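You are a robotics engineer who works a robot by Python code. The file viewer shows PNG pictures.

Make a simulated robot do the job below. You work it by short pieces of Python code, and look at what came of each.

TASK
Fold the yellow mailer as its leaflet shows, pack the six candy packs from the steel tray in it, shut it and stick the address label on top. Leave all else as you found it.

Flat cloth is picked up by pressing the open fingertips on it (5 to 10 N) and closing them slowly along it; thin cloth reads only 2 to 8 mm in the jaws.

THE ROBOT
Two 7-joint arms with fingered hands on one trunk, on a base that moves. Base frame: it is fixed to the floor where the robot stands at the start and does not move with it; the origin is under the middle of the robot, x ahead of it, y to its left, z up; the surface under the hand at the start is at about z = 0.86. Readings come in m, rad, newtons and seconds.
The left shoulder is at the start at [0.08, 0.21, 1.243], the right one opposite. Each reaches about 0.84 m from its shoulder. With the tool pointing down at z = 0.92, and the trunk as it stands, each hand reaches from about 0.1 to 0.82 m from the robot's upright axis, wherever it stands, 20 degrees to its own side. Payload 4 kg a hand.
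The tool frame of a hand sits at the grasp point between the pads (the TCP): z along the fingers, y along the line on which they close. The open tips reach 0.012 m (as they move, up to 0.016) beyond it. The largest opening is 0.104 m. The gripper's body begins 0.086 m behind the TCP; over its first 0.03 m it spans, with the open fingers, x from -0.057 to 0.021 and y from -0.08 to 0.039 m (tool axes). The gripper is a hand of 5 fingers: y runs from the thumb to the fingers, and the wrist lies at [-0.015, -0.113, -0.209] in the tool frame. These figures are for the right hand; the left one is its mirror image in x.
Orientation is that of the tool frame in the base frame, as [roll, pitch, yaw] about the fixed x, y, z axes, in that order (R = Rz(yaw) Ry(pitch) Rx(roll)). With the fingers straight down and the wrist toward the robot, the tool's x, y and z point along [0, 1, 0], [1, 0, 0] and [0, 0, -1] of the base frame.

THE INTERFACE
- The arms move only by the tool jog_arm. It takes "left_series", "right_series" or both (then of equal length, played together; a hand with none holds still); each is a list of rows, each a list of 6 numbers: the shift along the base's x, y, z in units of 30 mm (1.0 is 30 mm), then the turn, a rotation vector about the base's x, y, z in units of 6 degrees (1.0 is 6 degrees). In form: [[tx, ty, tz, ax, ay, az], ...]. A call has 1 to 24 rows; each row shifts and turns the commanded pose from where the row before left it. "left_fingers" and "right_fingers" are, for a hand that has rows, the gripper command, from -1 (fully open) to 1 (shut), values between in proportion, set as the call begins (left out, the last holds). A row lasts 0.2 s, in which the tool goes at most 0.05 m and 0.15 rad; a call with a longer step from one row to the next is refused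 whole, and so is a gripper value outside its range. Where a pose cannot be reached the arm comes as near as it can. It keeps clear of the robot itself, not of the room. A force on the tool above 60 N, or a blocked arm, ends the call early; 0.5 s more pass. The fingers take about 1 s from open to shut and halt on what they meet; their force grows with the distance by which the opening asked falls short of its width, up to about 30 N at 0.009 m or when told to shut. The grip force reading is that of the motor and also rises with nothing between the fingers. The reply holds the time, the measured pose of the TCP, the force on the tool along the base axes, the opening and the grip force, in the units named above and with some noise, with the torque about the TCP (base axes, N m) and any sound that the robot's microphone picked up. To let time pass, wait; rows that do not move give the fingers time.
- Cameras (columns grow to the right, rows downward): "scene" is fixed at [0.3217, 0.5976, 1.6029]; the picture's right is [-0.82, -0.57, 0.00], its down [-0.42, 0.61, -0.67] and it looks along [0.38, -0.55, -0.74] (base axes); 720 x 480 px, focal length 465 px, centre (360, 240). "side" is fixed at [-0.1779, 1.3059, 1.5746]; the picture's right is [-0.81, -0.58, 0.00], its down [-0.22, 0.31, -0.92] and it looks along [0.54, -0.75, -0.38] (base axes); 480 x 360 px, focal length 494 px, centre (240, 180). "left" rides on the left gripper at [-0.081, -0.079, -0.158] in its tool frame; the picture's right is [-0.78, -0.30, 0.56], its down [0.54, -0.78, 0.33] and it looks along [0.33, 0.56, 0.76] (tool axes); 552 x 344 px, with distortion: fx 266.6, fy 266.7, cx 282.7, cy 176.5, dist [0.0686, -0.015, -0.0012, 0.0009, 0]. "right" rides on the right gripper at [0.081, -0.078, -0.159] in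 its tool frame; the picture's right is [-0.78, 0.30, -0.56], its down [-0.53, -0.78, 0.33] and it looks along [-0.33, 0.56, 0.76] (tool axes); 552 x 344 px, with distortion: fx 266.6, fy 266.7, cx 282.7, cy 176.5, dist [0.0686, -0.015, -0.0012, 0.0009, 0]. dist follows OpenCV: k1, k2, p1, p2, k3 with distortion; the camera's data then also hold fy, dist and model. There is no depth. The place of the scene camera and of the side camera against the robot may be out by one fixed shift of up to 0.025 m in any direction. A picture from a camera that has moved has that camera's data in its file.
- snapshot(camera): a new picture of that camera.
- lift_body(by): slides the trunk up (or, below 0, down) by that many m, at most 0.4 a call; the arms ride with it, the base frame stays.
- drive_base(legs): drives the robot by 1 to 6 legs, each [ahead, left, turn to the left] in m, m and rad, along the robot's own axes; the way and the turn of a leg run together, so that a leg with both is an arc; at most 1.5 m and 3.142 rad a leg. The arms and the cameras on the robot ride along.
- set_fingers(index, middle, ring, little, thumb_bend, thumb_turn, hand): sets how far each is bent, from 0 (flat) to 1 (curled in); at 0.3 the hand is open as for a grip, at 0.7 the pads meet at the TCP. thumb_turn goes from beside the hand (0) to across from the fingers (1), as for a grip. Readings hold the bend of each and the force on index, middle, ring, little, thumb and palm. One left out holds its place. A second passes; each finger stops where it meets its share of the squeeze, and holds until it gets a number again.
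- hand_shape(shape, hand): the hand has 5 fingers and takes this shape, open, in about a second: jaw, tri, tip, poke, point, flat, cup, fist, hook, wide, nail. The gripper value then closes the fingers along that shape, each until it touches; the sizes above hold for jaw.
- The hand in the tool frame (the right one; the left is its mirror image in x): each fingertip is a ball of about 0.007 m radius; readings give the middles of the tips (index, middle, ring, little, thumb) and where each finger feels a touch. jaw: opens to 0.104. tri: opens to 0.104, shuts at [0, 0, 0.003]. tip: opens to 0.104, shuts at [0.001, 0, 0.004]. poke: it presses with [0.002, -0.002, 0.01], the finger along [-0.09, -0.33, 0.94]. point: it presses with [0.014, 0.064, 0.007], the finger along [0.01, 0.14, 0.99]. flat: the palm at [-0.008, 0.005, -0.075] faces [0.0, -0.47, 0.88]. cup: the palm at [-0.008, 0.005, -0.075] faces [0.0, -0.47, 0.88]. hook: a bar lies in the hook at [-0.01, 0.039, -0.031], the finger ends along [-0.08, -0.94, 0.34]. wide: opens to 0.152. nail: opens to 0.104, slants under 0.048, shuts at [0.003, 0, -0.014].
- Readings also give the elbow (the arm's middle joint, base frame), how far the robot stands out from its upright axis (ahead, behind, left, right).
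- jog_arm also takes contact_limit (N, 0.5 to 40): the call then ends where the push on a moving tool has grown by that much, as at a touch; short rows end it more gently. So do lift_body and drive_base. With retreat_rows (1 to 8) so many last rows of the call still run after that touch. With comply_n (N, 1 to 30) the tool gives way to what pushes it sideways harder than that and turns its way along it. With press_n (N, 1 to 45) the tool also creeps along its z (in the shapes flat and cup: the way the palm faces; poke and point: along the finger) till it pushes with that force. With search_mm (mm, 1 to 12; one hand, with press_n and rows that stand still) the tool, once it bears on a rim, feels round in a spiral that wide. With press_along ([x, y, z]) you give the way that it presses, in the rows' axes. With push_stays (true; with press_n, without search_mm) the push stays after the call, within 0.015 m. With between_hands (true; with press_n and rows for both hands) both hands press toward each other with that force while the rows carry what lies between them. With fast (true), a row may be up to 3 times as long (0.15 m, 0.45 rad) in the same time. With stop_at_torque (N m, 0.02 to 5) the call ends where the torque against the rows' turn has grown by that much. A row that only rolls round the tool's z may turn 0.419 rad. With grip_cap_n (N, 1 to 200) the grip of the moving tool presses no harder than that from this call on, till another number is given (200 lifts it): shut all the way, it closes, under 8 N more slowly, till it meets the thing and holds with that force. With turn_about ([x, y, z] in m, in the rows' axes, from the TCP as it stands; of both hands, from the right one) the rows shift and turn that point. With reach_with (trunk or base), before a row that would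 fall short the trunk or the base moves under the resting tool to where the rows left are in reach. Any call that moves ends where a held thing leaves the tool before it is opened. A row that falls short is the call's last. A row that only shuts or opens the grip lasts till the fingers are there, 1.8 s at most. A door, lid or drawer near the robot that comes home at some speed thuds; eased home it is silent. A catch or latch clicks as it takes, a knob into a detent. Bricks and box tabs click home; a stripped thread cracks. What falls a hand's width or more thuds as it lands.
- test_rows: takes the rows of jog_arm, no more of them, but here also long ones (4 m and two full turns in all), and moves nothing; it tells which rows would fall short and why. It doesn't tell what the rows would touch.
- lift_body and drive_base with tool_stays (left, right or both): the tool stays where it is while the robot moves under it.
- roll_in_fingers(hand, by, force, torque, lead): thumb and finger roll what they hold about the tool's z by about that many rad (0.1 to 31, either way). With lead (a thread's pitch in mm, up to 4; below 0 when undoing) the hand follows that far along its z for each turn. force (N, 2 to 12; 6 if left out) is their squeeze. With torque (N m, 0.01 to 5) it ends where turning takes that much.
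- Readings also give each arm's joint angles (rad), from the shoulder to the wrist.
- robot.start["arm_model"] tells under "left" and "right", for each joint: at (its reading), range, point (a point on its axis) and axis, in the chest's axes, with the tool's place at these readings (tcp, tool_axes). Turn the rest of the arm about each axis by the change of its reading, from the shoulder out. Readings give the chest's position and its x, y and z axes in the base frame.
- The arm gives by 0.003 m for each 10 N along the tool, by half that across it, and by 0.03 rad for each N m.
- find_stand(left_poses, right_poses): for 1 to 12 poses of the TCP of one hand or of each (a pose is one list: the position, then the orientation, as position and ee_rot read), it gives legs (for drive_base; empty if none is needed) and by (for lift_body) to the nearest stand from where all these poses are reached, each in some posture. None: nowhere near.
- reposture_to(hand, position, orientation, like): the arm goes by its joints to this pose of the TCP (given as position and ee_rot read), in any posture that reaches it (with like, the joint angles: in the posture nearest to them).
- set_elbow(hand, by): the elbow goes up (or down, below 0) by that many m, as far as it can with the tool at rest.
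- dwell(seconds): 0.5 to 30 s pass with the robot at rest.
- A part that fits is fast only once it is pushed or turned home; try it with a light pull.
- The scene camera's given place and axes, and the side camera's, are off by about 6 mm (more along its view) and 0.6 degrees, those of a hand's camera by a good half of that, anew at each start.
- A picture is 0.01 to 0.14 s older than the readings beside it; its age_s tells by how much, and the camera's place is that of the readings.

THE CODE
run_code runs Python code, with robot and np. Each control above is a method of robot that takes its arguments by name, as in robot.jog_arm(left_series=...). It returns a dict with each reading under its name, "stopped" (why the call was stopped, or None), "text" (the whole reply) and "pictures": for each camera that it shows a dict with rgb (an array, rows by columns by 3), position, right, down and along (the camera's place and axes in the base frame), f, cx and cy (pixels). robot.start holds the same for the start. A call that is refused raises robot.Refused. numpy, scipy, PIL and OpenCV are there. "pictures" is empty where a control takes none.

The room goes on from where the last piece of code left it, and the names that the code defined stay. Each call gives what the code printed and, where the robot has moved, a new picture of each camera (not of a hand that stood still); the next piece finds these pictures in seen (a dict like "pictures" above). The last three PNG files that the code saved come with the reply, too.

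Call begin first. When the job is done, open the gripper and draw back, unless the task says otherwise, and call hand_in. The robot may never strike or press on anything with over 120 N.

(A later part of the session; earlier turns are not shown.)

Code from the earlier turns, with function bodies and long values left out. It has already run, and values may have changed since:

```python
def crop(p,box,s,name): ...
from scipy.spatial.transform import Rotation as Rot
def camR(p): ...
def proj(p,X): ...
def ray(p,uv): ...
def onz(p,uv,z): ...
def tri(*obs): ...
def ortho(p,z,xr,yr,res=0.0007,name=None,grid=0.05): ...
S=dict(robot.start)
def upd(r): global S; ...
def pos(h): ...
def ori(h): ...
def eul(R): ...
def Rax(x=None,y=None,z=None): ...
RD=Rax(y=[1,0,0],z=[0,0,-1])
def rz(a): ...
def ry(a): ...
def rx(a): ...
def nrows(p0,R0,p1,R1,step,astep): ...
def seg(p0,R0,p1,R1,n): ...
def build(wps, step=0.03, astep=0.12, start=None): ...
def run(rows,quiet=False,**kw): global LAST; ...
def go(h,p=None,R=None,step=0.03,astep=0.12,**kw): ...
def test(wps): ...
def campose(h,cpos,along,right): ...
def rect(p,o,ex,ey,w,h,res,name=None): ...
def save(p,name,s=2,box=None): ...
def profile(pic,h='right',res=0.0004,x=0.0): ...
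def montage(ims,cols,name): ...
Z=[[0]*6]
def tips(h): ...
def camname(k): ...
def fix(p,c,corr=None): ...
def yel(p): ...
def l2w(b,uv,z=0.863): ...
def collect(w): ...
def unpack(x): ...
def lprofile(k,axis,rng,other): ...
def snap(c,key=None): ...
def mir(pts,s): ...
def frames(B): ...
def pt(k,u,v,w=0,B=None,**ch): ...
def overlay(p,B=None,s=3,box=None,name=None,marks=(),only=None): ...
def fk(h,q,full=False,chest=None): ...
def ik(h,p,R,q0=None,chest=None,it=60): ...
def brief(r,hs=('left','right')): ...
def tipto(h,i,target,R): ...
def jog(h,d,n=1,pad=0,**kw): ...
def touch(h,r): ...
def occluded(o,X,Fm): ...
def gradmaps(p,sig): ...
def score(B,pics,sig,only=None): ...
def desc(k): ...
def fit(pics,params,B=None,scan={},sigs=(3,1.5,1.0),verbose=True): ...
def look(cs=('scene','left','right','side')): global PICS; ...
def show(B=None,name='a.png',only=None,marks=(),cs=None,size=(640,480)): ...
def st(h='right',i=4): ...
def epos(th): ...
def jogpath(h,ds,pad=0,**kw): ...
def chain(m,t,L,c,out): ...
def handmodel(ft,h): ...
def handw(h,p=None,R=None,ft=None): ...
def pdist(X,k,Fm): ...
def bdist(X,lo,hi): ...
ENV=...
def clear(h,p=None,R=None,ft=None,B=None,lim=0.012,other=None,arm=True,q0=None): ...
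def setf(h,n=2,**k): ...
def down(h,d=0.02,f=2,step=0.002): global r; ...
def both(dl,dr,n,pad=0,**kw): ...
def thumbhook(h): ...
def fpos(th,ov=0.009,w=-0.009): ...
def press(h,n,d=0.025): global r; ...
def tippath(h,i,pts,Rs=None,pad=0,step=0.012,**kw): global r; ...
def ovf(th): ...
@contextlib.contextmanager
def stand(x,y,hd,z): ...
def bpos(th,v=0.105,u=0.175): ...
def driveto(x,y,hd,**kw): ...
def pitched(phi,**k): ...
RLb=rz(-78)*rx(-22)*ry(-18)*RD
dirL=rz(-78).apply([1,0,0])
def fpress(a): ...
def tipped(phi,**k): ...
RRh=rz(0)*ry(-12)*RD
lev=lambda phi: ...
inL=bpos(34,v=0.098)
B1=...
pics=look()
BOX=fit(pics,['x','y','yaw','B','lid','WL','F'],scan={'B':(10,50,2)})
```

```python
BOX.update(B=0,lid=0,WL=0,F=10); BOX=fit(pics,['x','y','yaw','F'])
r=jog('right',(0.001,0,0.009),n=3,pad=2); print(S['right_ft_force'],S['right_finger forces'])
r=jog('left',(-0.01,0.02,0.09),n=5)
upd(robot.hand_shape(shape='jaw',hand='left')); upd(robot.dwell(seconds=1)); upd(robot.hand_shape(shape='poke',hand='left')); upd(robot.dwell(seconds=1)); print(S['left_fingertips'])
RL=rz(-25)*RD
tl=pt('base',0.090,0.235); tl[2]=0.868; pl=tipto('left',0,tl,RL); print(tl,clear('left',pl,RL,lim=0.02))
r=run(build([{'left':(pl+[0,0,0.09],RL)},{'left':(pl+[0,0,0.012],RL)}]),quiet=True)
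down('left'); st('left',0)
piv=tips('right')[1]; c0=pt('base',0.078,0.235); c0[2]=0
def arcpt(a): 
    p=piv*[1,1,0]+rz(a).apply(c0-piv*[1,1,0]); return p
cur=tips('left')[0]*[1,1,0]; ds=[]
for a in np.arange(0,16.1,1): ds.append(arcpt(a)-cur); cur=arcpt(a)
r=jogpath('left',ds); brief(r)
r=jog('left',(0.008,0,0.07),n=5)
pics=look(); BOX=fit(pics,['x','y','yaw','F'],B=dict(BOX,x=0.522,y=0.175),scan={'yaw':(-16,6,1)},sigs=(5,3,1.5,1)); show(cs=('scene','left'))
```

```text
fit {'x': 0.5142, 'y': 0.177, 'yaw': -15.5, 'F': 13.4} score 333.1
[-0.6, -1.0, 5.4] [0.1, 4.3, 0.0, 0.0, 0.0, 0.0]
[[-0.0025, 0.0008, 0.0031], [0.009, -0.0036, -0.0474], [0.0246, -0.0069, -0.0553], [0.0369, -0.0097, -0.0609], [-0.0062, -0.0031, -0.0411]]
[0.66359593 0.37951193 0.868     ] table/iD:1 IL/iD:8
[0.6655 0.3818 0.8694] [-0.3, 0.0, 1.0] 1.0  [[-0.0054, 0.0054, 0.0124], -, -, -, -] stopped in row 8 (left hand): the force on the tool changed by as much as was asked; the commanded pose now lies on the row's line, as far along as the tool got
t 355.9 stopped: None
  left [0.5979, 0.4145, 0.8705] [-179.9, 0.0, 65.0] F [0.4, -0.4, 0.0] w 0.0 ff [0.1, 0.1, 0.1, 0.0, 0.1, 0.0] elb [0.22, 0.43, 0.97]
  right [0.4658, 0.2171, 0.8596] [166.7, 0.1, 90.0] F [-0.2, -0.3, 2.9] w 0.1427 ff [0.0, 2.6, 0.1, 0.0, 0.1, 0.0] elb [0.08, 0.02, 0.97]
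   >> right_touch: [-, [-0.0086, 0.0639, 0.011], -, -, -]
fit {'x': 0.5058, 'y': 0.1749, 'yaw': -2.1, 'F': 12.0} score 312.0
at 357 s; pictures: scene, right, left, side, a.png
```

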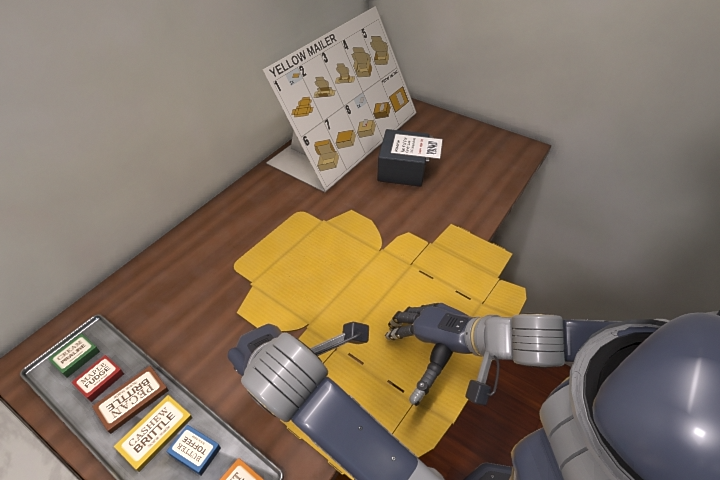

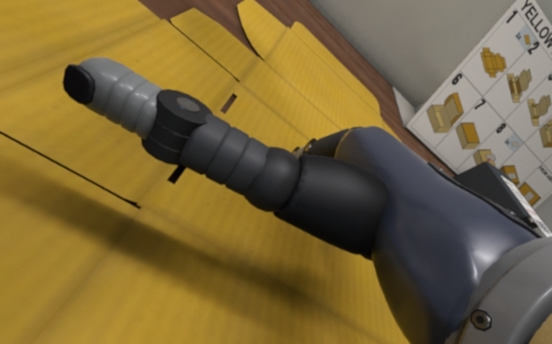

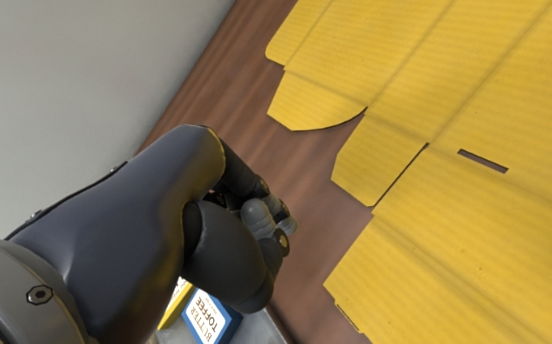

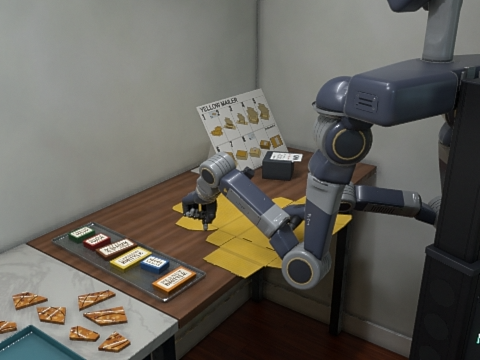

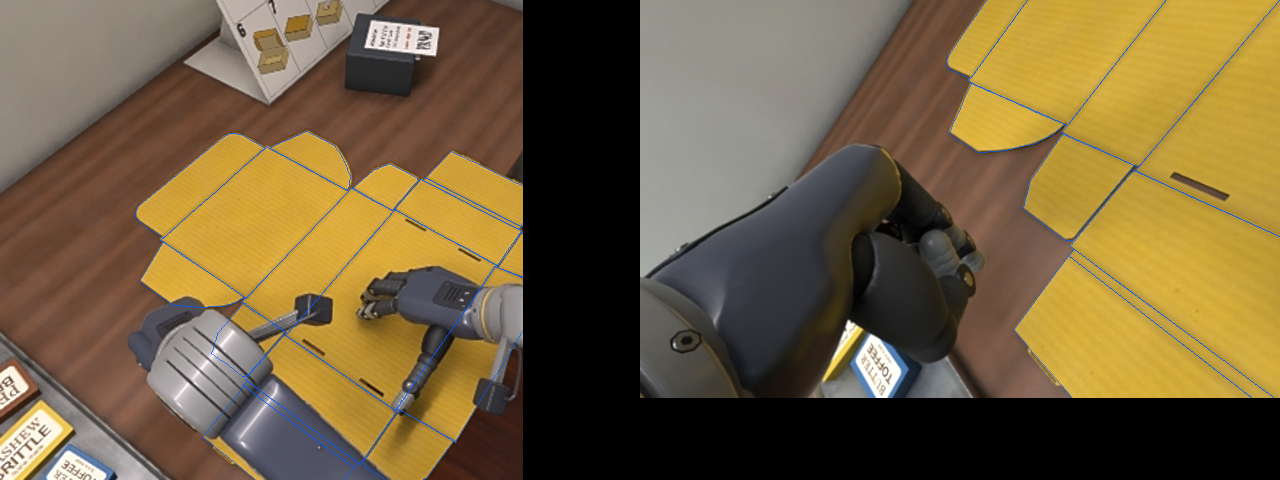

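```python
r=jog('right',(0,0,0.06),n=4)
for h in ('left','right'): upd(robot.hand_shape(shape='jaw',hand=h))
upd(robot.jog_arm(right_series=Z*8,right_fingers=-0.85))
setf('left',3,index=0.0,middle=0.0,ring=0.0,little=0.0,thumb_bend=0.3,thumb_turn=0.0)
print(S['right_fingertips'],S['left_fingertips'])
XE=0.472
RRj=rz(-2)*RD; pj=pt('base',-0.013,0.03); pj[2]=0.875
dirL=rz(-78).apply([1,0,0]); inL=bpos(34,v=0.09,u=0.178); outL=inL-dirL*0.10+[0,0,0.012]
pLo=tipto('left',0,outL,RLb)
print(clear('right',pj,RRj,other=(pLo,RLb)),'|',clear('left',pLo,RLb,B=tipped(10),lim=0.02),'|',clear('left',tipto('left',0,inL,RLb),RLb,B=tipped(23),lim=0.02))
w=[{'left':(pLo+[-0.02,0,0.09],RLb),'right':(pj+[0,0,0.04],RRj)},{'left':(pLo,RLb),'right':(pj+[0,0,0.008],RRj)}]
r=run(build(w),quiet=True)
down('right',0.02,3); r=jog('right',(0,0,-0.005),n=3,pad=2); brief(r,('right',))
def turn(h,c,axis,deg,n,shift=(0,0,0),pad=0,**kw):
    global r
    p0=pos(h); c=np.array(c,float); rows=[]; a=np.array(axis,float); prev=p0
    for i in range(1,n+1):
        p=c+Rot.from_rotvec(a*np.radians(deg)*i/n).apply(p0-c)+np.array(shift)*i/n
        rows.append(np.r_[(p-prev)/0.03,a*deg/n/6].tolist()); prev=p
    r=upd(robot.jog_arm(**{h+'_series':rows+Z*pad},**kw)); return r
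for i in range(2):
    turn('right',(XE,0,0.86),(0,1,0),-12,10,pad=2); print(S['right_ft_force'],S['right_finger forces'])
pics=look(); B1=fit(pics,['x','y','yaw','pitch','dz','B'],B=dict(max((tipped(ph,B=-2) for ph in range(0,34,1)),key=lambda B:score(B,pics,2.0)),roll=0))
```

```text
[[0.0057, 0.0549, 0.0043], [-0.0106, 0.0544, 0.004], [-0.0269, 0.0555, 0.0003], [-0.0431, 0.0552, -0.0183], [0.0, -0.0562, 0.0033]] [[-0.0119, 0.0973, -0.0259], [0.0096, 0.1076, -0.0185], [0.0329, 0.0971, -0.0245], [0.0546, 0.0779, -0.0374], [-0.1076, -0.0284, -0.0807]]
base/iD:1 table/iD:4 F/tD:5 | eBL/mD:19 | WL/iP:4 lid/iM:14 eBL/palm:15
t 371.3 stopped: None
  right [0.4923, 0.2062, 0.874] [179.1, -0.1, 87.6] F [-2.3, -0.9, 8.5] w 0.0949 ff [0.1, 7.4, 0.1, 0.0, 0.2, 0.1] elb [0.14, 0.05, 0.98]
   >> right_touch: [-, [-0.0092, 0.0565, 0.0119], -, -, [-0.0002, -0.0557, 0.0099]]
[-1.0, -1.8, 5.7] [0.0, 1.2, 0.0, 0.0, 4.4, 0.0]
[-3.2, -1.1, 4.9] [0.0, 1.1, 0.1, 0.0, 4.4, 0.1]
fit {'x': 0.5006, 'y': 0.175, 'yaw': -2.1, 'pitch': -23.1, 'dz': 0.0166, 'B': -3.5} score 363.3
at 378 s; pictures: scene, right, left, side
```

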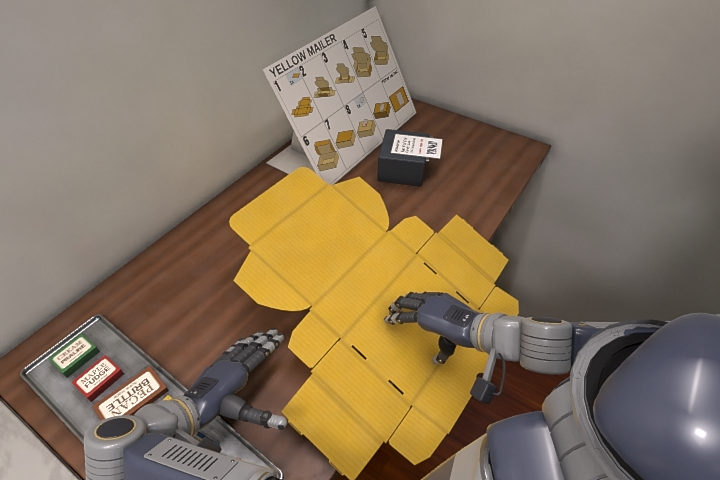

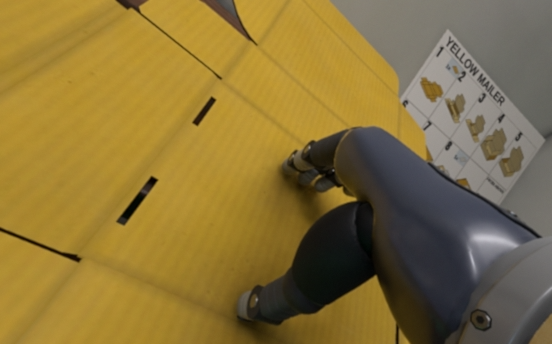

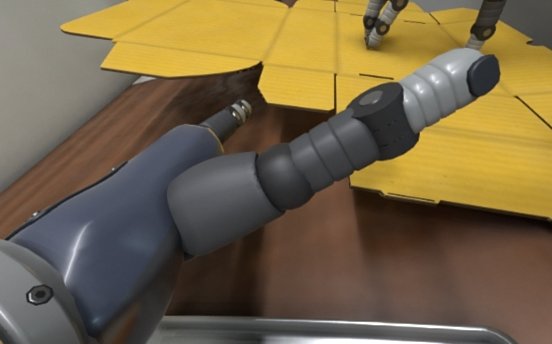

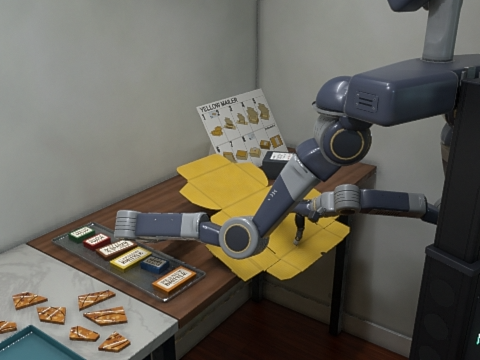

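```python
RLb=rz(-80)*rx(-20)*ry(-21)*RD
inL=bpos(33,v=0.088,u=0.178)
print(clear('left',tipto('left',0,inL,RLb),RLb,B=B1,lim=0.02))
tippath('left',0,[inL-dirL*0.06+[0,0,0.002],inL],[RLb]*2); st('left',0)
r=jog('right',(0.001,0,-0.003),n=2)
for i in range(3):
    turn('right',(XE,0,0.86),(0,1,0),9,8,shift=(0,0,-0.001),pad=1); print(S['right_ft_force'],S['right_finger forces'],'| L',tips('left')[0].round(4),S['left_finger forces'],S['left_ft_force'])
pics=look(); B1=fit(pics,['x','y','yaw','pitch','dz','B','lid','WL'],B=dict(BOX,pitch=0,dz=0),scan={'B':(0,60,2)}); show(B1,cs=('scene','left'))
```

```text
WL/iP:6 lid/iM:15 eBL/palm:15
[0.6762 0.2553 0.9088] [0.3, 0.4, 0.4] 0.0 None None
[-6.4, -2.9, 12.1] [0.0, 7.4, 0.0, 0.1, 6.4, 0.0] | L [0.6781 0.2551 0.9069] [1.9, 0.1, 0.0, 0.0, 0.0, 0.1] [2.0, 0.4, -1.3]
[-4.8, -1.8, 14.9] [0.0, 10.1, 0.0, 0.1, 4.9, 0.0] | L [0.6799 0.2556 0.9124] [4.2, 0.0, 0.1, 0.0, 0.1, 0.0] [3.1, 0.4, -1.5]
[-2.3, -2.5, 19.3] [0.1, 19.5, 0.0, 0.0, 0.0, 0.1] | L [0.6736 0.2553 0.9076] [3.2, 0.1, 0.0, 0.0, 0.0, 0.0] [0.9, 1.2, -3.3]
fit {'x': 0.5065, 'y': 0.1737, 'yaw': -3.8, 'pitch': -0.2, 'dz': 0.0012, 'B': 36.9, 'lid': 2.1, 'WL': 18.1} score 297.6
at 391 s; pictures: scene, right, left, side, a.png
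```

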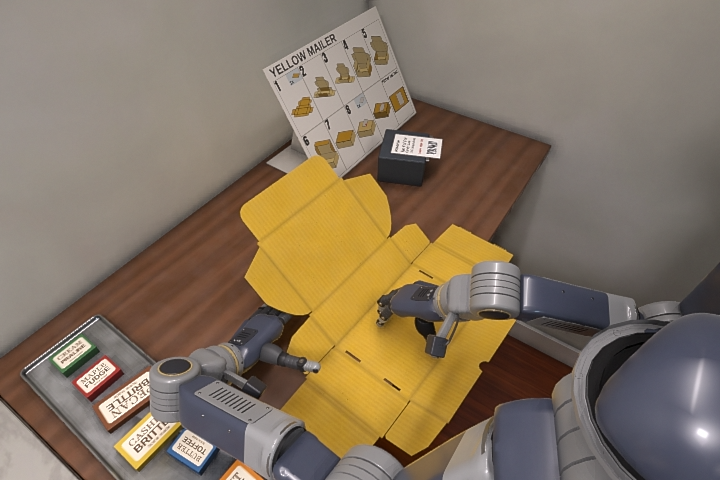

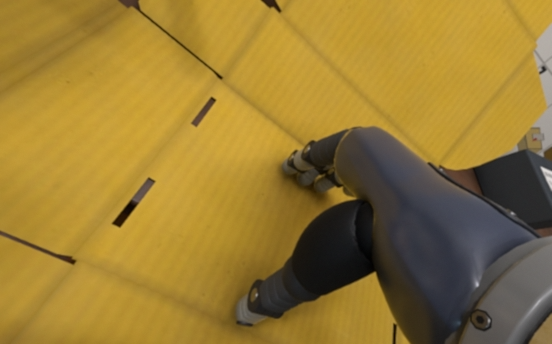

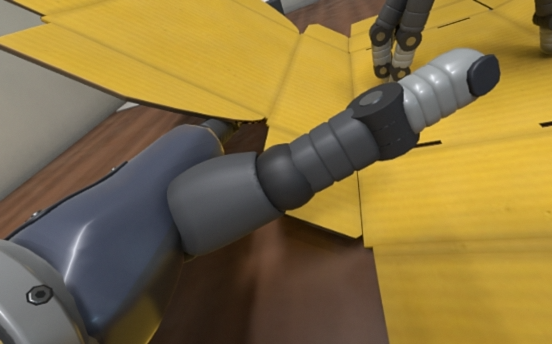

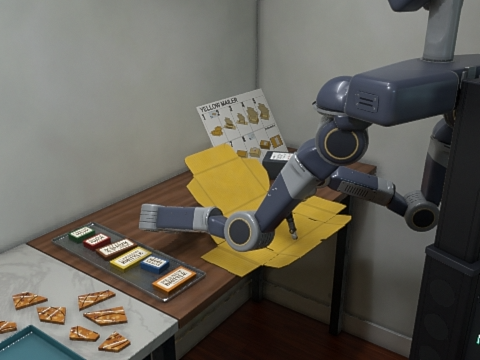

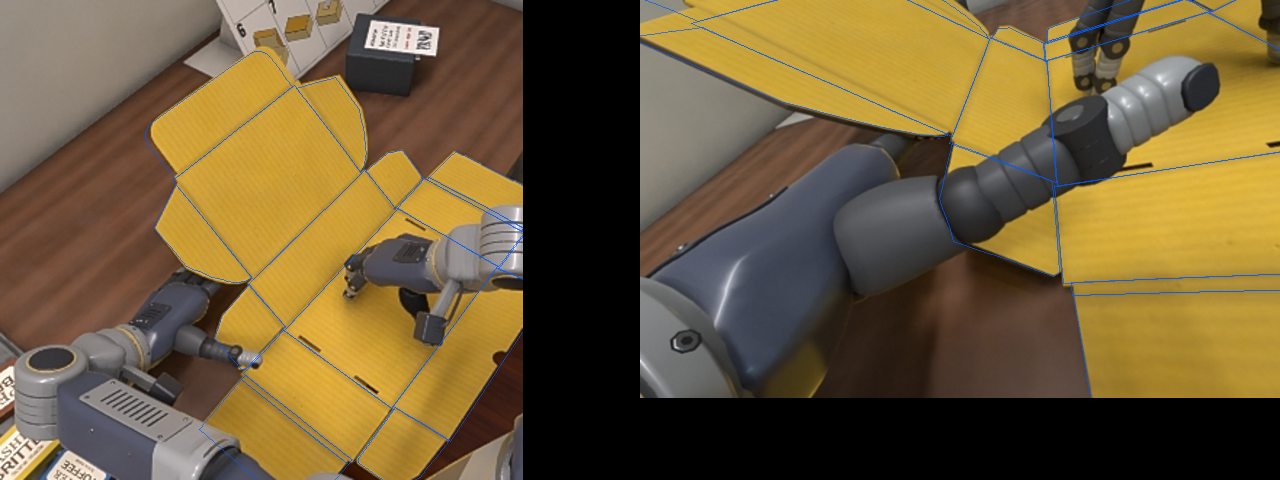

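```python
BOX.update({k:B1[k] for k in ('x','y','yaw','B','lid','WL')})
def loc(k,X,B=None):
    Rm,t=frames(B or BOX)[k]; return (Rm.T@(np.array(X)-t)).round(4)
print(loc('lid',tips('left')[0]),loc('base',tips('right')[1]))
def bpos(th,v=0.095,u=0.178): return pt('lid',u,v,-0.009,B=dict(BOX,B=th,lid=0))
def RLt(th): return rz(-80-6*min(1,max(0,(th-35)/30)))*rx(-20+12*min(1,max(0,(th-35)/60)))*ry(-21-6*min(1,max(0,(th-35)/30)))*RD
for th in (45,60,75,90,100,110): print(th,clear('left',tipto('left',0,bpos(th),RLt(th)),RLt(th),B=dict(BOX,B=th,lid=0,WL=10),lim=0.015),'| R',clear('right',B=dict(BOX,B=th,lid=3),lim=0.015))
```

```text
[ 0.172   0.0924 -0.0136] [0.0429 0.0211 0.0089]
45 WL/iP:-6 lid/iM:-4 | R base/iD:-0 table/iD:3 F/tD:5
60 lid/iM:-2 WL/iM:-2 | R base/iD:-0 table/iD:3 F/tD:5
75 lid/iM:-1 WL/iM:-1 | R base/iD:-0 table/iD:3 F/tD:5
90 lid/iM:-1 WL/iM:-1 | R base/iD:-0 table/iD:3 F/tD:5
100 lid/iM:-0 WL/iM:-0 | R base/iD:-0 table/iD:3 F/tD:5 B/mP:9 lid/mP:13
110 lid/iM:0 WL/iM:1 | R B/mP:-2 base/iD:-0 lid/mP:1 table/iD:3 F/tD:5
at 391 s; pictures: none, as the robot has not moved
```

```python
for a0,a1 in ((35,55),(55,75),(75,98)):
    ths=np.linspace(a0,a1,6)[1:]
    tippath('left',0,[bpos(t) for t in ths],[RLt(t) for t in ths],pad=2,step=0.006)
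    print(a1,S['right_ft_force'],S['right_finger forces'],'| L',tips('left')[0].round(4),S['left_finger forces'],S['left_ft_force'],r['stopped'])
pics=look(); B1=fit(pics,['x','y','yaw','B','lid','WL'],B=dict(BOX,WL=5),scan={'B':(60,120,2)}); show(B1,cs=('scene','side'))
```

```text
55 [-4.4, -1.3, 19.8] [0.1, 20.0, 0.0, 0.0, 0.1, 0.0] | L [0.6589 0.2588 0.9432] [2.5, 0.1, 0.1, 0.0, 0.0, 0.1] [1.6, 0.2, -0.8] None
75 [-5.2, -2.5, 21.0] [0.0, 20.6, 0.0, 0.1, 0.1, 0.0] | L [0.6326 0.2622 0.9495] [1.9, 0.0, 0.0, 0.1, 0.1, 0.0] [1.3, -0.2, -2.2] None
98 [-5.0, -1.7, 21.0] [0.0, 20.0, 0.0, 0.0, 0.0, 0.1] | L [0.5723 0.2642 0.9674] [1.5, 0.0, 0.1, 0.1, 0.1, 0.0] [1.9, 0.1, 2.5] None
fit {'x': 0.5071, 'y': 0.1728, 'yaw': -3.8, 'B': 103.7, 'lid': 4.2, 'WL': 5.7} score 207.5
at 400 s; pictures: scene, left, side, a.png
```

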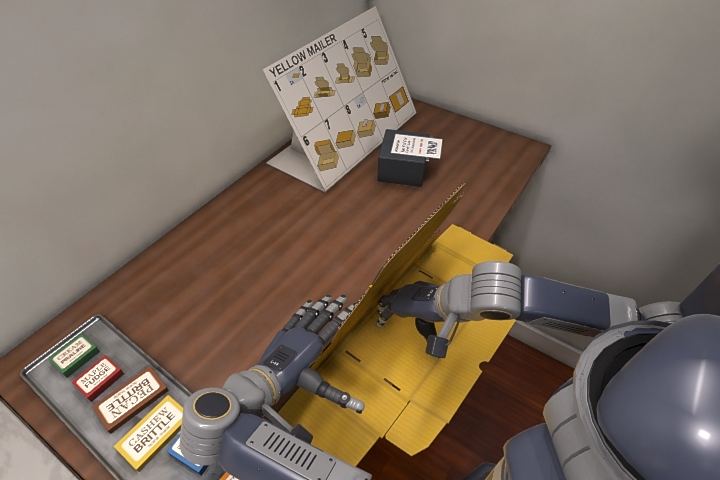

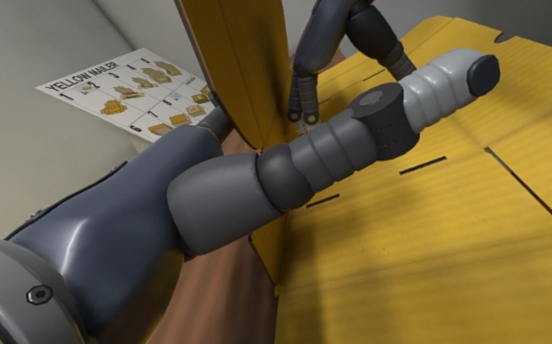

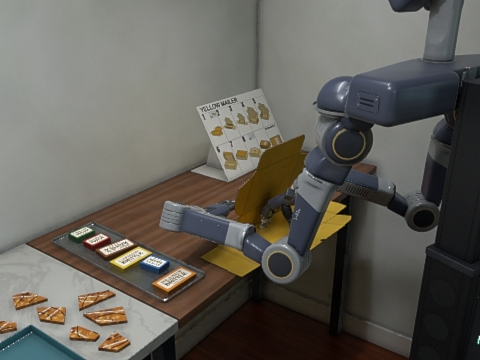

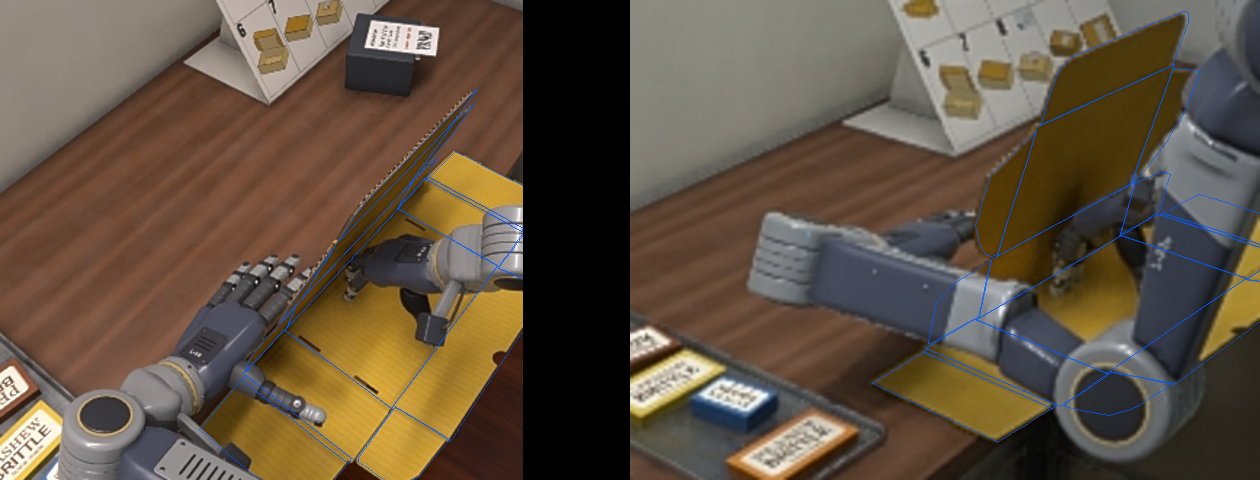

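```python
BOX.update({k:B1[k] for k in ('x','y','yaw','B')}); BOX.update(lid=0,WL=0)
for t in (90,80,70,60,52):
    tippath('left',0,[bpos(t)],[RLt(95)],pad=2,step=0.006); print(t,S['left_finger forces'][0])
pics=look(); BOX=fit(pics,['x','y','yaw','B','lid','WL'],scan={'B':(50,110,2)})
upd(robot.dwell(seconds=20))
pics=look(); BOX=fit(pics,['B','lid','WL','F'],scan={'B':(50,110,2)})
```

```text
90 0.8
80 0.9
70 0.4
60 0.2
52 0.0
fit {'x': 0.507, 'y': 0.1744, 'yaw': -3.8, 'B': 61.5, 'lid': 0.0, 'WL': 5.3} score 303.3
fit {'B': 61.4, 'lid': 0.2, 'WL': 5.3, 'F': 14.8} score 306.3
at 429 s; pictures: scene, left, side
```

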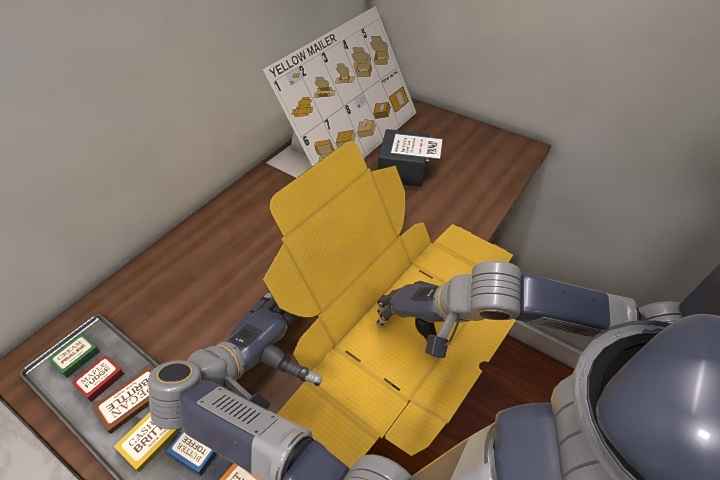

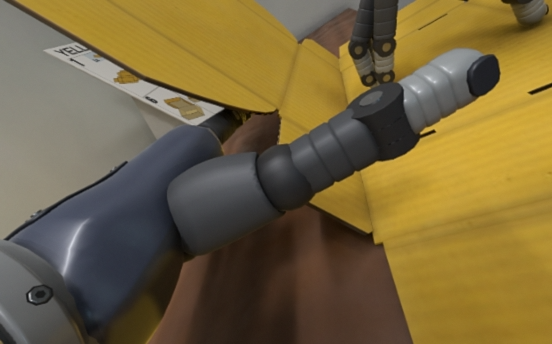

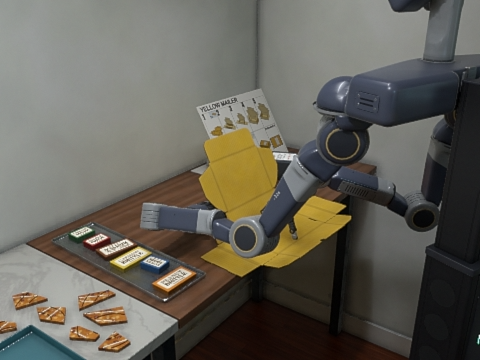

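```python
r=jog('right',(-0.02,0,0.05),n=5)
setf('right',1,thumb_bend=0.3,thumb_turn=0.0); setf('right',2,thumb_bend=0.3,thumb_turn=0.0); print(S['right_fingertips'])
RRh=rz(-3)*ry(-20)*RD
holdR=pt('base',0.012,0.02,0.009); pH=tipto('right',1,holdR,RRh)
for th in (110,125,135): print(th,clear('left',tipto('left',0,bpos(th),RLt(th)),RLt(th),B=dict(BOX,B=th,lid=0),lim=0.015,other=(pH,RRh)),'| R',clear('right',pH,RRh,B=dict(BOX,B=th,lid=4),lim=0.02,other=(tipto('left',0,bpos(th),RLt(th)),RLt(th))))
```

```text
[[0.0057, 0.0549, 0.0043], [-0.0107, 0.055, 0.004], [-0.0263, 0.0562, 0.0006], [-0.044, 0.055, -0.0178], [0.1086, -0.0281, -0.0803]]
110 lid/iD:1 WL/iM:1 | R base/iD:0 table/iD:3
125 lid/iD:0 WL/iM:3 | R base/iD:0 table/iD:3
135 lid/iD:1 WL/iM:4 | R base/iD:0 table/iD:3 lid/mP:5 B/mM:14
at 433 s; pictures: scene, right, side
```

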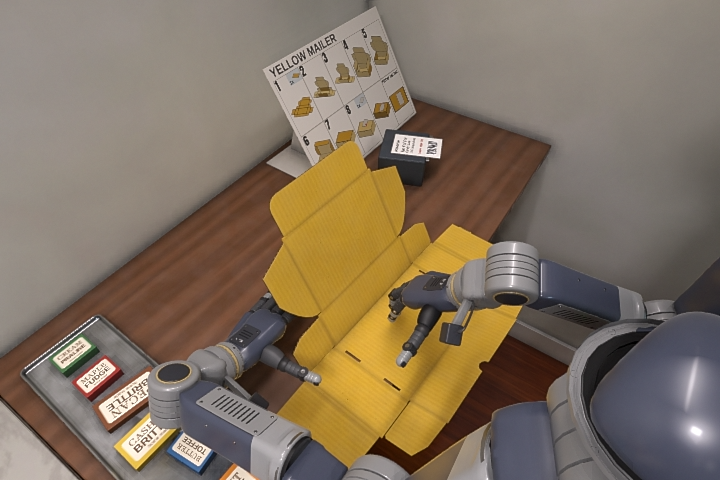

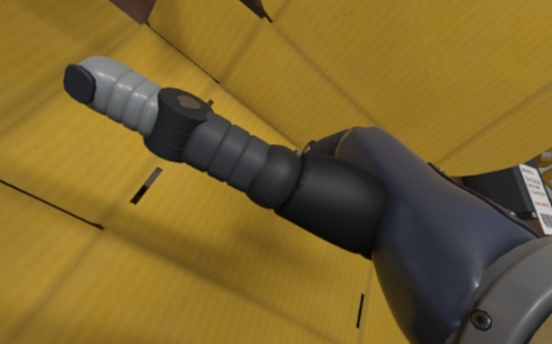

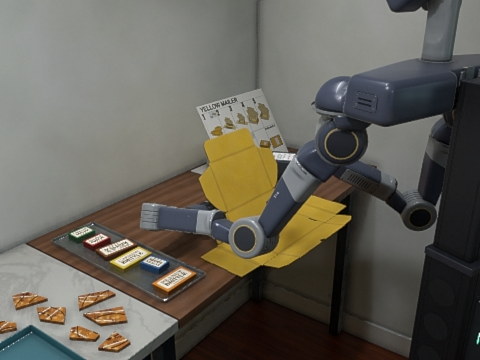

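```python
r=go('right',pH+[0,0,0.008],RRh,quiet=True); down('right',0.02,3); r=jog('right',(-0.001,0,-0.009),n=4,pad=2); brief(r,('right',))
def pushB(a0,a1):
    ths=np.linspace(a0,a1,int(abs(a1-a0)/5)+2)[1:]
    tippath('left',0,[bpos(t) for t in ths],[RLt(95)]*len(ths),pad=2,step=0.008)
    print(a1,S['right_ft_force'],S['right_finger forces'],'| L',tips('left')[0].round(4),S['left_finger forces'],r['stopped'])
pushB(52,100); pushB(100,123)
pics=look(); B1=fit(pics,['x','y','yaw','B','lid','WL'],scan={'B':(100,150,2)})
pushB(123,72)
pics=look(); BOX=fit(pics,['x','y','yaw','B','lid','WL'],scan={'B':(60,120,2)}); show(cs=('scene','side'))
```

```text
t 437.9 stopped: None
  right [0.4682, 0.2088, 0.8517] [158.4, 0.2, 87.1] F [-4.3, -1.1, 10.2] w 0.1417 ff [2.1, 8.4, 0.1, 0.0, 0.0, 0.0] elb [0.06, 0.01, 0.97]
   >> right_touch: [[0.0055, 0.0535, 0.008], [-0.0102, 0.0589, 0.0118], -, -, -]
100 [-3.5, -0.6, 10.3] [1.1, 9.1, 0.0, 0.0, 0.0, 0.1] | L [0.5849 0.2621 0.9708] [1.1, 0.0, 0.0, 0.0, 0.0, 0.0] None
123 [-3.9, 0.1, 9.3] [1.4, 8.3, 0.1, 0.0, 0.1, 0.0] | L [0.5417 0.2701 0.9353] [2.9, 0.0, 0.0, 0.0, 0.1, 0.0] None
fit {'x': 0.508, 'y': 0.1743, 'yaw': -3.5, 'B': 131.7, 'lid': 0.5, 'WL': 8.5} score 236.2
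72 [-2.8, 0.2, 10.1] [2.9, 7.1, 0.0, 0.0, 0.0, 0.1] | L [0.6332 0.2592 0.9569] [0.0, 0.1, 0.1, 0.0, 0.0, 0.0] None
fit {'x': 0.5069, 'y': 0.1746, 'yaw': -3.9, 'B': 88.4, 'lid': 1.3, 'WL': 7.2} score 275.4
at 452 s; pictures: scene, right, left, side, a.png
```

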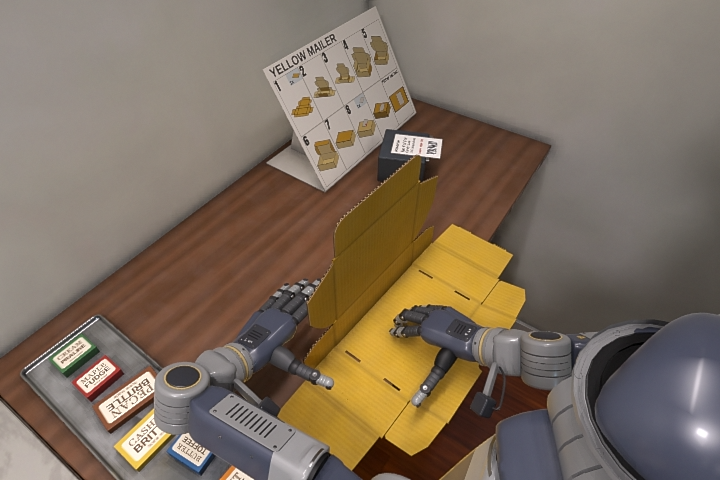

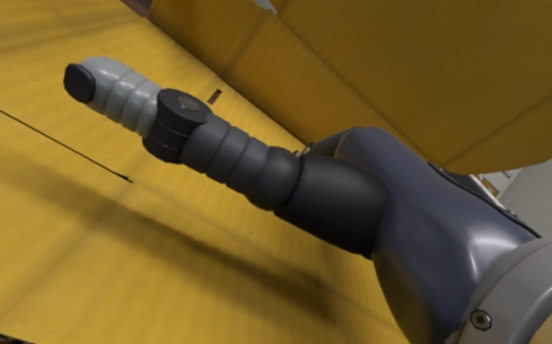

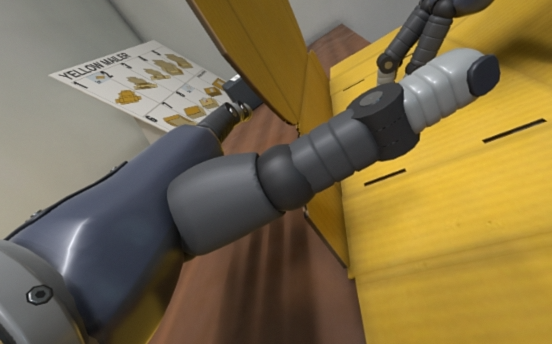

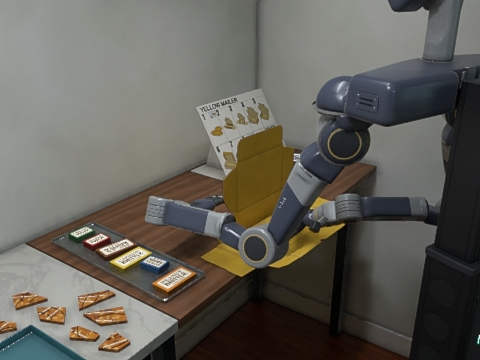

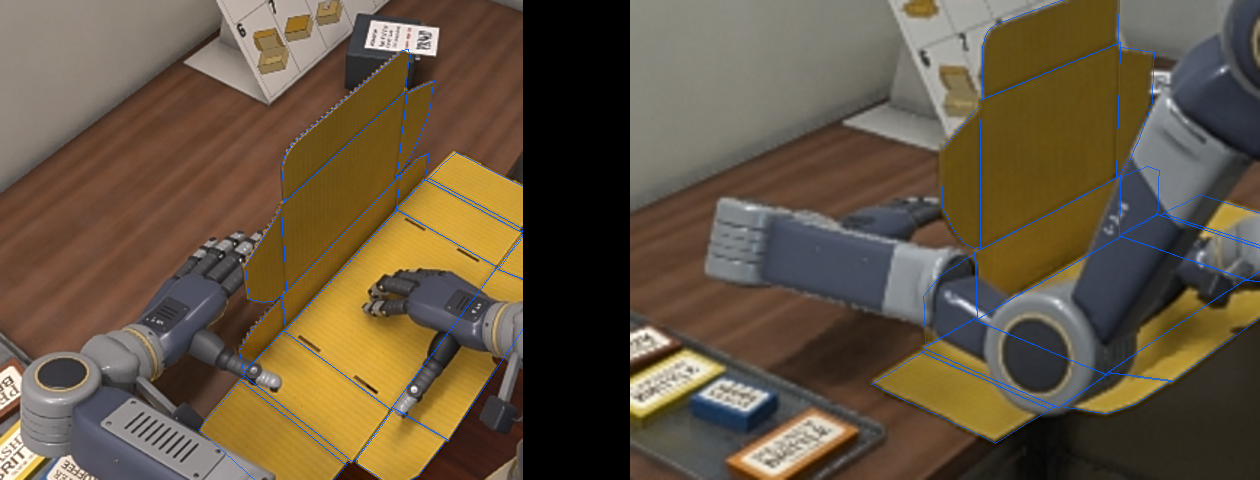

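```python
BOX.update(lid=0)
pushB(72,127)
pics=look(); B1=fit(pics,['B','lid','WL'],scan={'B':(100,150,2)})
pushB(127,76)
pics=look(); BOX=fit(pics,['x','y','yaw','B','lid','WL'],scan={'B':(60,120,2)})
```

```text
127 [-3.1, -0.2, 10.2] [2.8, 6.9, 0.1, 0.0, 0.0, 0.0] | L [0.5403 0.2658 0.9523] [1.0, 0.0, 0.1, 0.1, 0.1, 0.0] None
fit {'B': 124.2, 'lid': -0.2, 'WL': 6.9} score 225.6
76 [-3.2, -0.3, 10.4] [2.8, 7.0, 0.1, 0.0, 0.0, 0.0] | L [0.6245 0.2641 0.9515] [0.1, 0.0, 0.0, 0.1, 0.0, 0.0] None
fit {'x': 0.5072, 'y': 0.1752, 'yaw': -4.0, 'B': 93.3, 'lid': 1.4, 'WL': 6.0} score 246.6
at 460 s; pictures: scene, left, side
```

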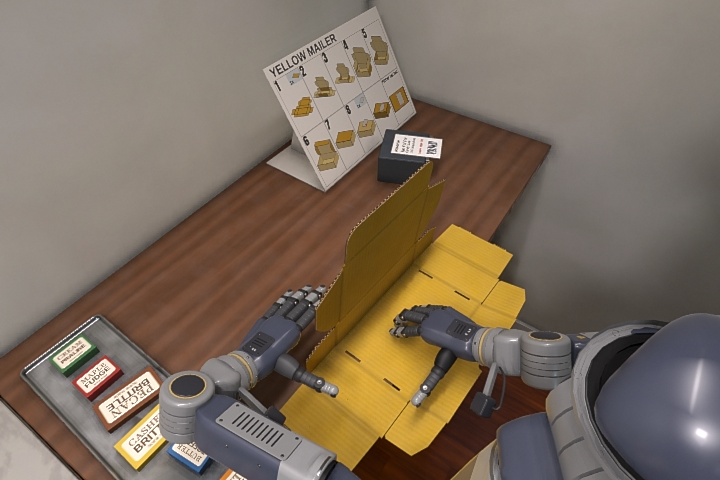

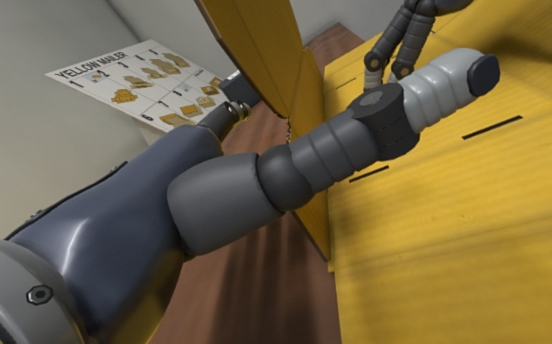

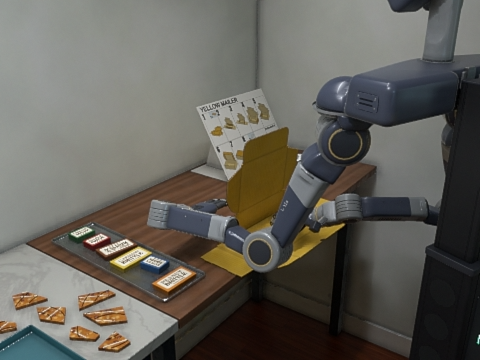

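```python
r=jog('left',(-0.01,0.12,0.02),n=6); r=jog('left',(-0.05,0.0,0.05),n=3)
r=jog('right',(-0.01,0,0.03),n=3); r=jog('right',(-0.08,-0.06,0.07),n=5)
driveto(-0.01,0.18,-4)
upd(robot.hand_shape(shape='jaw',hand='left')); upd(robot.dwell(seconds=1)); upd(robot.jog_arm(left_series=Z*7,left_fingers=0.8))
thumbhook('right'); print(S['left_fingertips'],S['right_fingertips']); brief(r)
pics=look(); BOX=fit(pics,['x','y','yaw','B','lid','F'])
RLh=rz(-68)*RD; hold=pt('base',0.018,0.07); hold[2]=0.874
RH=rz(0)*ry(-25)*RD; VF=-0.06
for th in (14,45,90,120,138):
    oth=(tipto('right',4,fpos(th,ovf(th)),RH),RH)
    print(th,clear('right',*oth,B=dict(BOX,F=th),other=(hold,RLh),lim=0.015),'| L',clear('left',hold,RLh,B=dict(BOX,F=th),other=oth,lim=0.02))
```

```text
stand [-0.0099, 0.1761, -0.059] [-0.0083, 0.1789, 1.2712] None
[[-0.0068, 0.0115, 0.0039], [0.0114, 0.0119, 0.0048], [0.0273, 0.0131, -0.0007], [0.0437, 0.0151, -0.0125], [-0.0005, -0.0126, 0.003]] [[0.0058, -0.0075, -0.0544], [-0.0095, -0.0039, -0.0471], [-0.0252, -0.0071, -0.0552], [-0.036, -0.008, -0.062], [0.0011, -0.0269, -0.0135]]
t 465.5 stopped: None
  left [0.3959, 0.5157, 0.9542] [153.0, 7.5, 20.6] F [-0.4, -0.5, -0.2] w 0.0086 ff [0.0, 0.1, 0.0, 0.1, 0.1, 0.1] elb [0.12, 0.54, 1.02]
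  right [0.3063, 0.1656, 0.9457] [160.0, 0.0, 103.7] F [0.6, -0.3, 0.5] w 0.0309 ff [0.0, 0.1, 0.1, 0.0, 0.0, 0.0] elb [-0.03, -0.12, 1.0]
fit {'x': 0.5071, 'y': 0.1754, 'yaw': -3.9, 'B': 92.7, 'lid': 2.1, 'F': 13.8} score 423.2
14 F/tD:0 | L lid/palm:-11 B/lP:-6 base/mD:-1 table/mD:2 WL/palm:8
45 F/tD:0 | L lid/palm:-11 B/lP:-6 base/mD:-1 table/mD:2 WL/palm:8
90 F/tD:0 | L lid/palm:-11 B/lP:-6 base/mD:-1 table/mD:2 WL/palm:8
120 F/tD:-0 | L lid/palm:-11 B/lP:-6 base/mD:-1 table/mD:2 WL/palm:8
138 F/tD:-0 | L lid/palm:-11 B/lP:-6 base/mD:-1 table/mD:2 WL/palm:8 F/tM:12
at 479 s; pictures: scene, right, left, side
```

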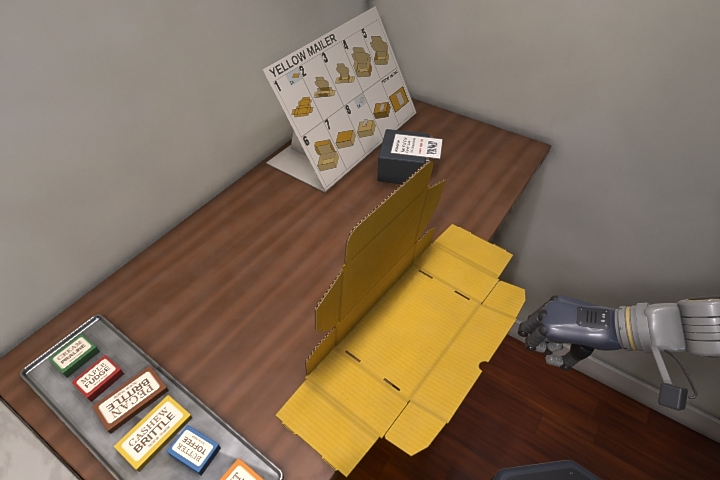

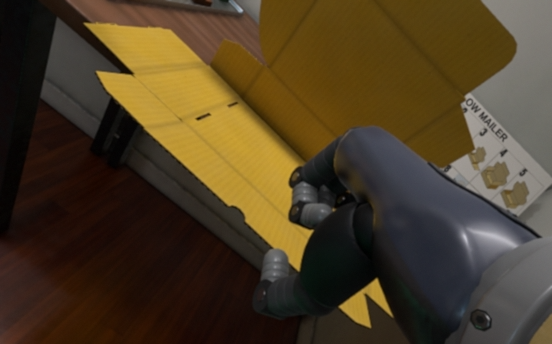

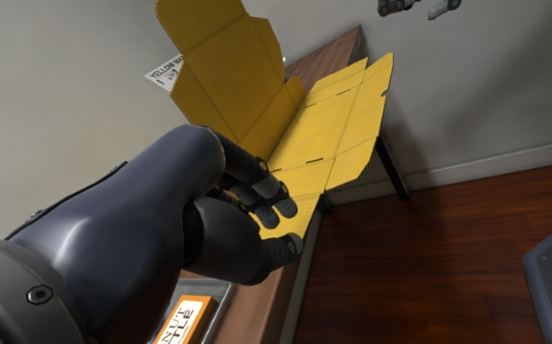

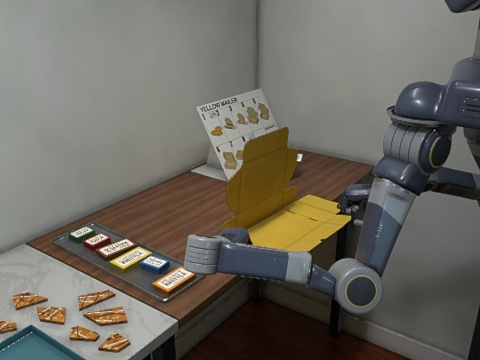

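```python
_HM={}
def hw(h,p,R,ft=None):
    ft=np.array(S[h+'_fingertips'] if ft is None else ft); key=(h,ft.round(3).tobytes())
    if key not in _HM: _HM[key]=handmodel(ft,h)
    A,nm=_HM[key]; return np.array(p)+R.apply(A[:,:3]),A[:,3],nm
def mind(h,p,R,Bs,keys,ft=None,skip=()):
    X,rad,nm=hw(h,p,R,ft); m=np.array([n not in skip for n in nm]); X=X[m];rad=rad[m]; best=1
    for B in Bs:
        Fm=B if isinstance(B.get('base'),tuple) else frames(B)
        for k in keys:
            d=(bdist(X,*ENV[k]) if k in ENV else pdist(X,k,Fm))-rad; best=min(best,d.min())
    return best
Bs=[frames(dict(BOX,F=t)) for t in (100,120,138)]
out=[]
for u in (-0.005,0,0.005,0.01,0.015):
    for yaw in (-80,-90,-100):
        for lean in (0,5,10):
            for tilt in (0,10):
                R=ry(-lean)*rz(yaw)*ry(-tilt)*RD; p=pt('base',u,0.07); p[2]=0.874
                out.append((round(mind('left',p,R,Bs,['F','eFL','B','lid','WL','T','eBL']),4),u,yaw,lean,tilt))
print(sorted(out)[-8:])
```

```text
[(np.float64(0.0051), 0.01, -80, 5, 0), (np.float64(0.0052), 0.015, -90, 5, 10), (np.float64(0.0054), 0.01, -100, 10, 10), (np.float64(0.0062), 0.01, -90, 5, 10), (np.float64(0.0063), 0.01, -100, 10, 0), (np.float64(0.007), 0.015, -90, 10, 10), (np.float64(0.0083), 0.01, -90, 5, 0), (np.float64(0.0088), 0.015, -90, 10, 0)]
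at 479 s; pictures: none, as the robot has not moved
```

```python
RLh=ry(-8)*rz(-92)*RD; hold=pt('base',0.013,0.075); hold[2]=0.874
def checkpath(h,wps,B=None,n=5,lim=0.004,other=None):
    cur=(pos(h),ori(h)); q=None
    for j,(p,R) in enumerate(wps):
        p=np.array(p,float)
        for s in np.linspace(0,1,n+1)[1:]:
            Rs=Rot.from_rotvec((R*cur[1].inv()).as_rotvec()*s)*cur[1]; m=clear(h,cur[0]+(p-cur[0])*s,Rs,B=B,lim=lim,q0=q,other=other); q=clear.q
            if m: print('  ',h,j,round(s,1),m)
        cur=(p,R)
wl=[((0.47,0.40,0.96),RLh),(hold+[0,0.02,0.03],RLh),(hold+[0,0,0.008],RLh)]
wr=[(tipto('right',4,fpos(14)+[-0.04,0,0.03],RH),RH),(tipto('right',4,fpos(14)+[-0.025,0,-0.005],RH),RH),(tipto('right',4,fpos(14)+[0,0,-0.005],RH),RH)]
checkpath('left',wl); checkpath('right',wr)
def path(h,wps,**kw):
    global r
    r=run(build([{h:w} for w in wps],kw.pop('step',0.03),kw.pop('astep',0.12)),quiet=kw.pop('quiet',True),**kw); return r
path('left',wl); down('left',0.02,3); r=jog('left',(0,0,-0.005),n=3,pad=2); brief(r,('left',))
path('right',wr[:2]); path('right',wr[2:],step=0.008); st()
for a0,a1 in ((14,50),(50,90),(90,118),(118,134)):
    ths=np.linspace(a0,a1,int((a1-a0)/5)+1)[1:]
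    tippath('right',4,[fpos(t,ovf(t)) for t in ths],[RH]*20,pad=2); print(a1,end=' '); st(); print('     ',S['right_finger forces'],S['left_ft_force'],S['left_finger forces'])
pics=look(); B1=fit(pics,['x','y','yaw','F'],scan={'F':(100,150,2)}); show(B1,cs=('scene','right'))
```

```text
left 0 0.2  j6:-1.93
t 484.9 stopped: None
  left [0.525, 0.2483, 0.8768] [179.9, -8.2, -1.9] F [0.5, -2.3, 7.5] w 0.0098 ff [7.7, 0.0, 0.0, 0.0, 0.1, 0.1] elb [0.24, 0.49, 1.04]
   >> left_touch: [[-0.0099, 0.0124, 0.0126], -, -, -, -]
[0.3622 0.1245 0.8593] [0.1, 0.0, -0.4] 0.0 None None
50 [0.3767 0.1219 0.9007] [-2.5, -0.7, -2.6] 3.4  [-, -, -, -, [0.0015, -0.0243, -0.0158]] None
      [0.0, 0.1, 0.1, 0.0, 3.4, 0.0] [2.4, -1.9, 7.6] [8.3, 0.0, 0.1, 0.1, 0.1, 0.1]
90 [0.4152 0.1204 0.9213] [-2.8, -2.1, -2.1] 3.6  [-, -, -, -, [0.0, -0.0242, -0.014]] None
      [0.0, 0.0, 0.1, 0.0, 3.6, 0.0] [1.9, 0.5, 7.9] [8.3, 0.0, 0.0, 0.0, 0.0, 0.0]
118 [0.4444 0.1194 0.9179] [-3.4, -2.4, 0.4] 3.5  [-, -, -, -, [0.0038, -0.0243, -0.0109]] None
      [0.0, 0.1, 0.0, 0.0, 3.5, 0.1] [2.6, 1.1, 7.5] [7.8, 0.0, 0.0, 0.0, 0.3, 0.0]
134 [0.4581 0.1205 0.9098] [-4.3, -1.2, 1.4] 3.9  [-, -, -, -, [0.0051, -0.0254, -0.0094]] None
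      [0.0, 0.0, 0.0, 0.0, 3.9, 0.0] [2.1, 1.1, 7.7] [8.3, 0.0, 0.0, 0.1, 0.0, 0.0]
fit {'x': 0.532, 'y': 0.2181, 'yaw': 11.7, 'F': 59.6} score 100.5
at 496 s; pictures: scene, right, left, side, a.png
```

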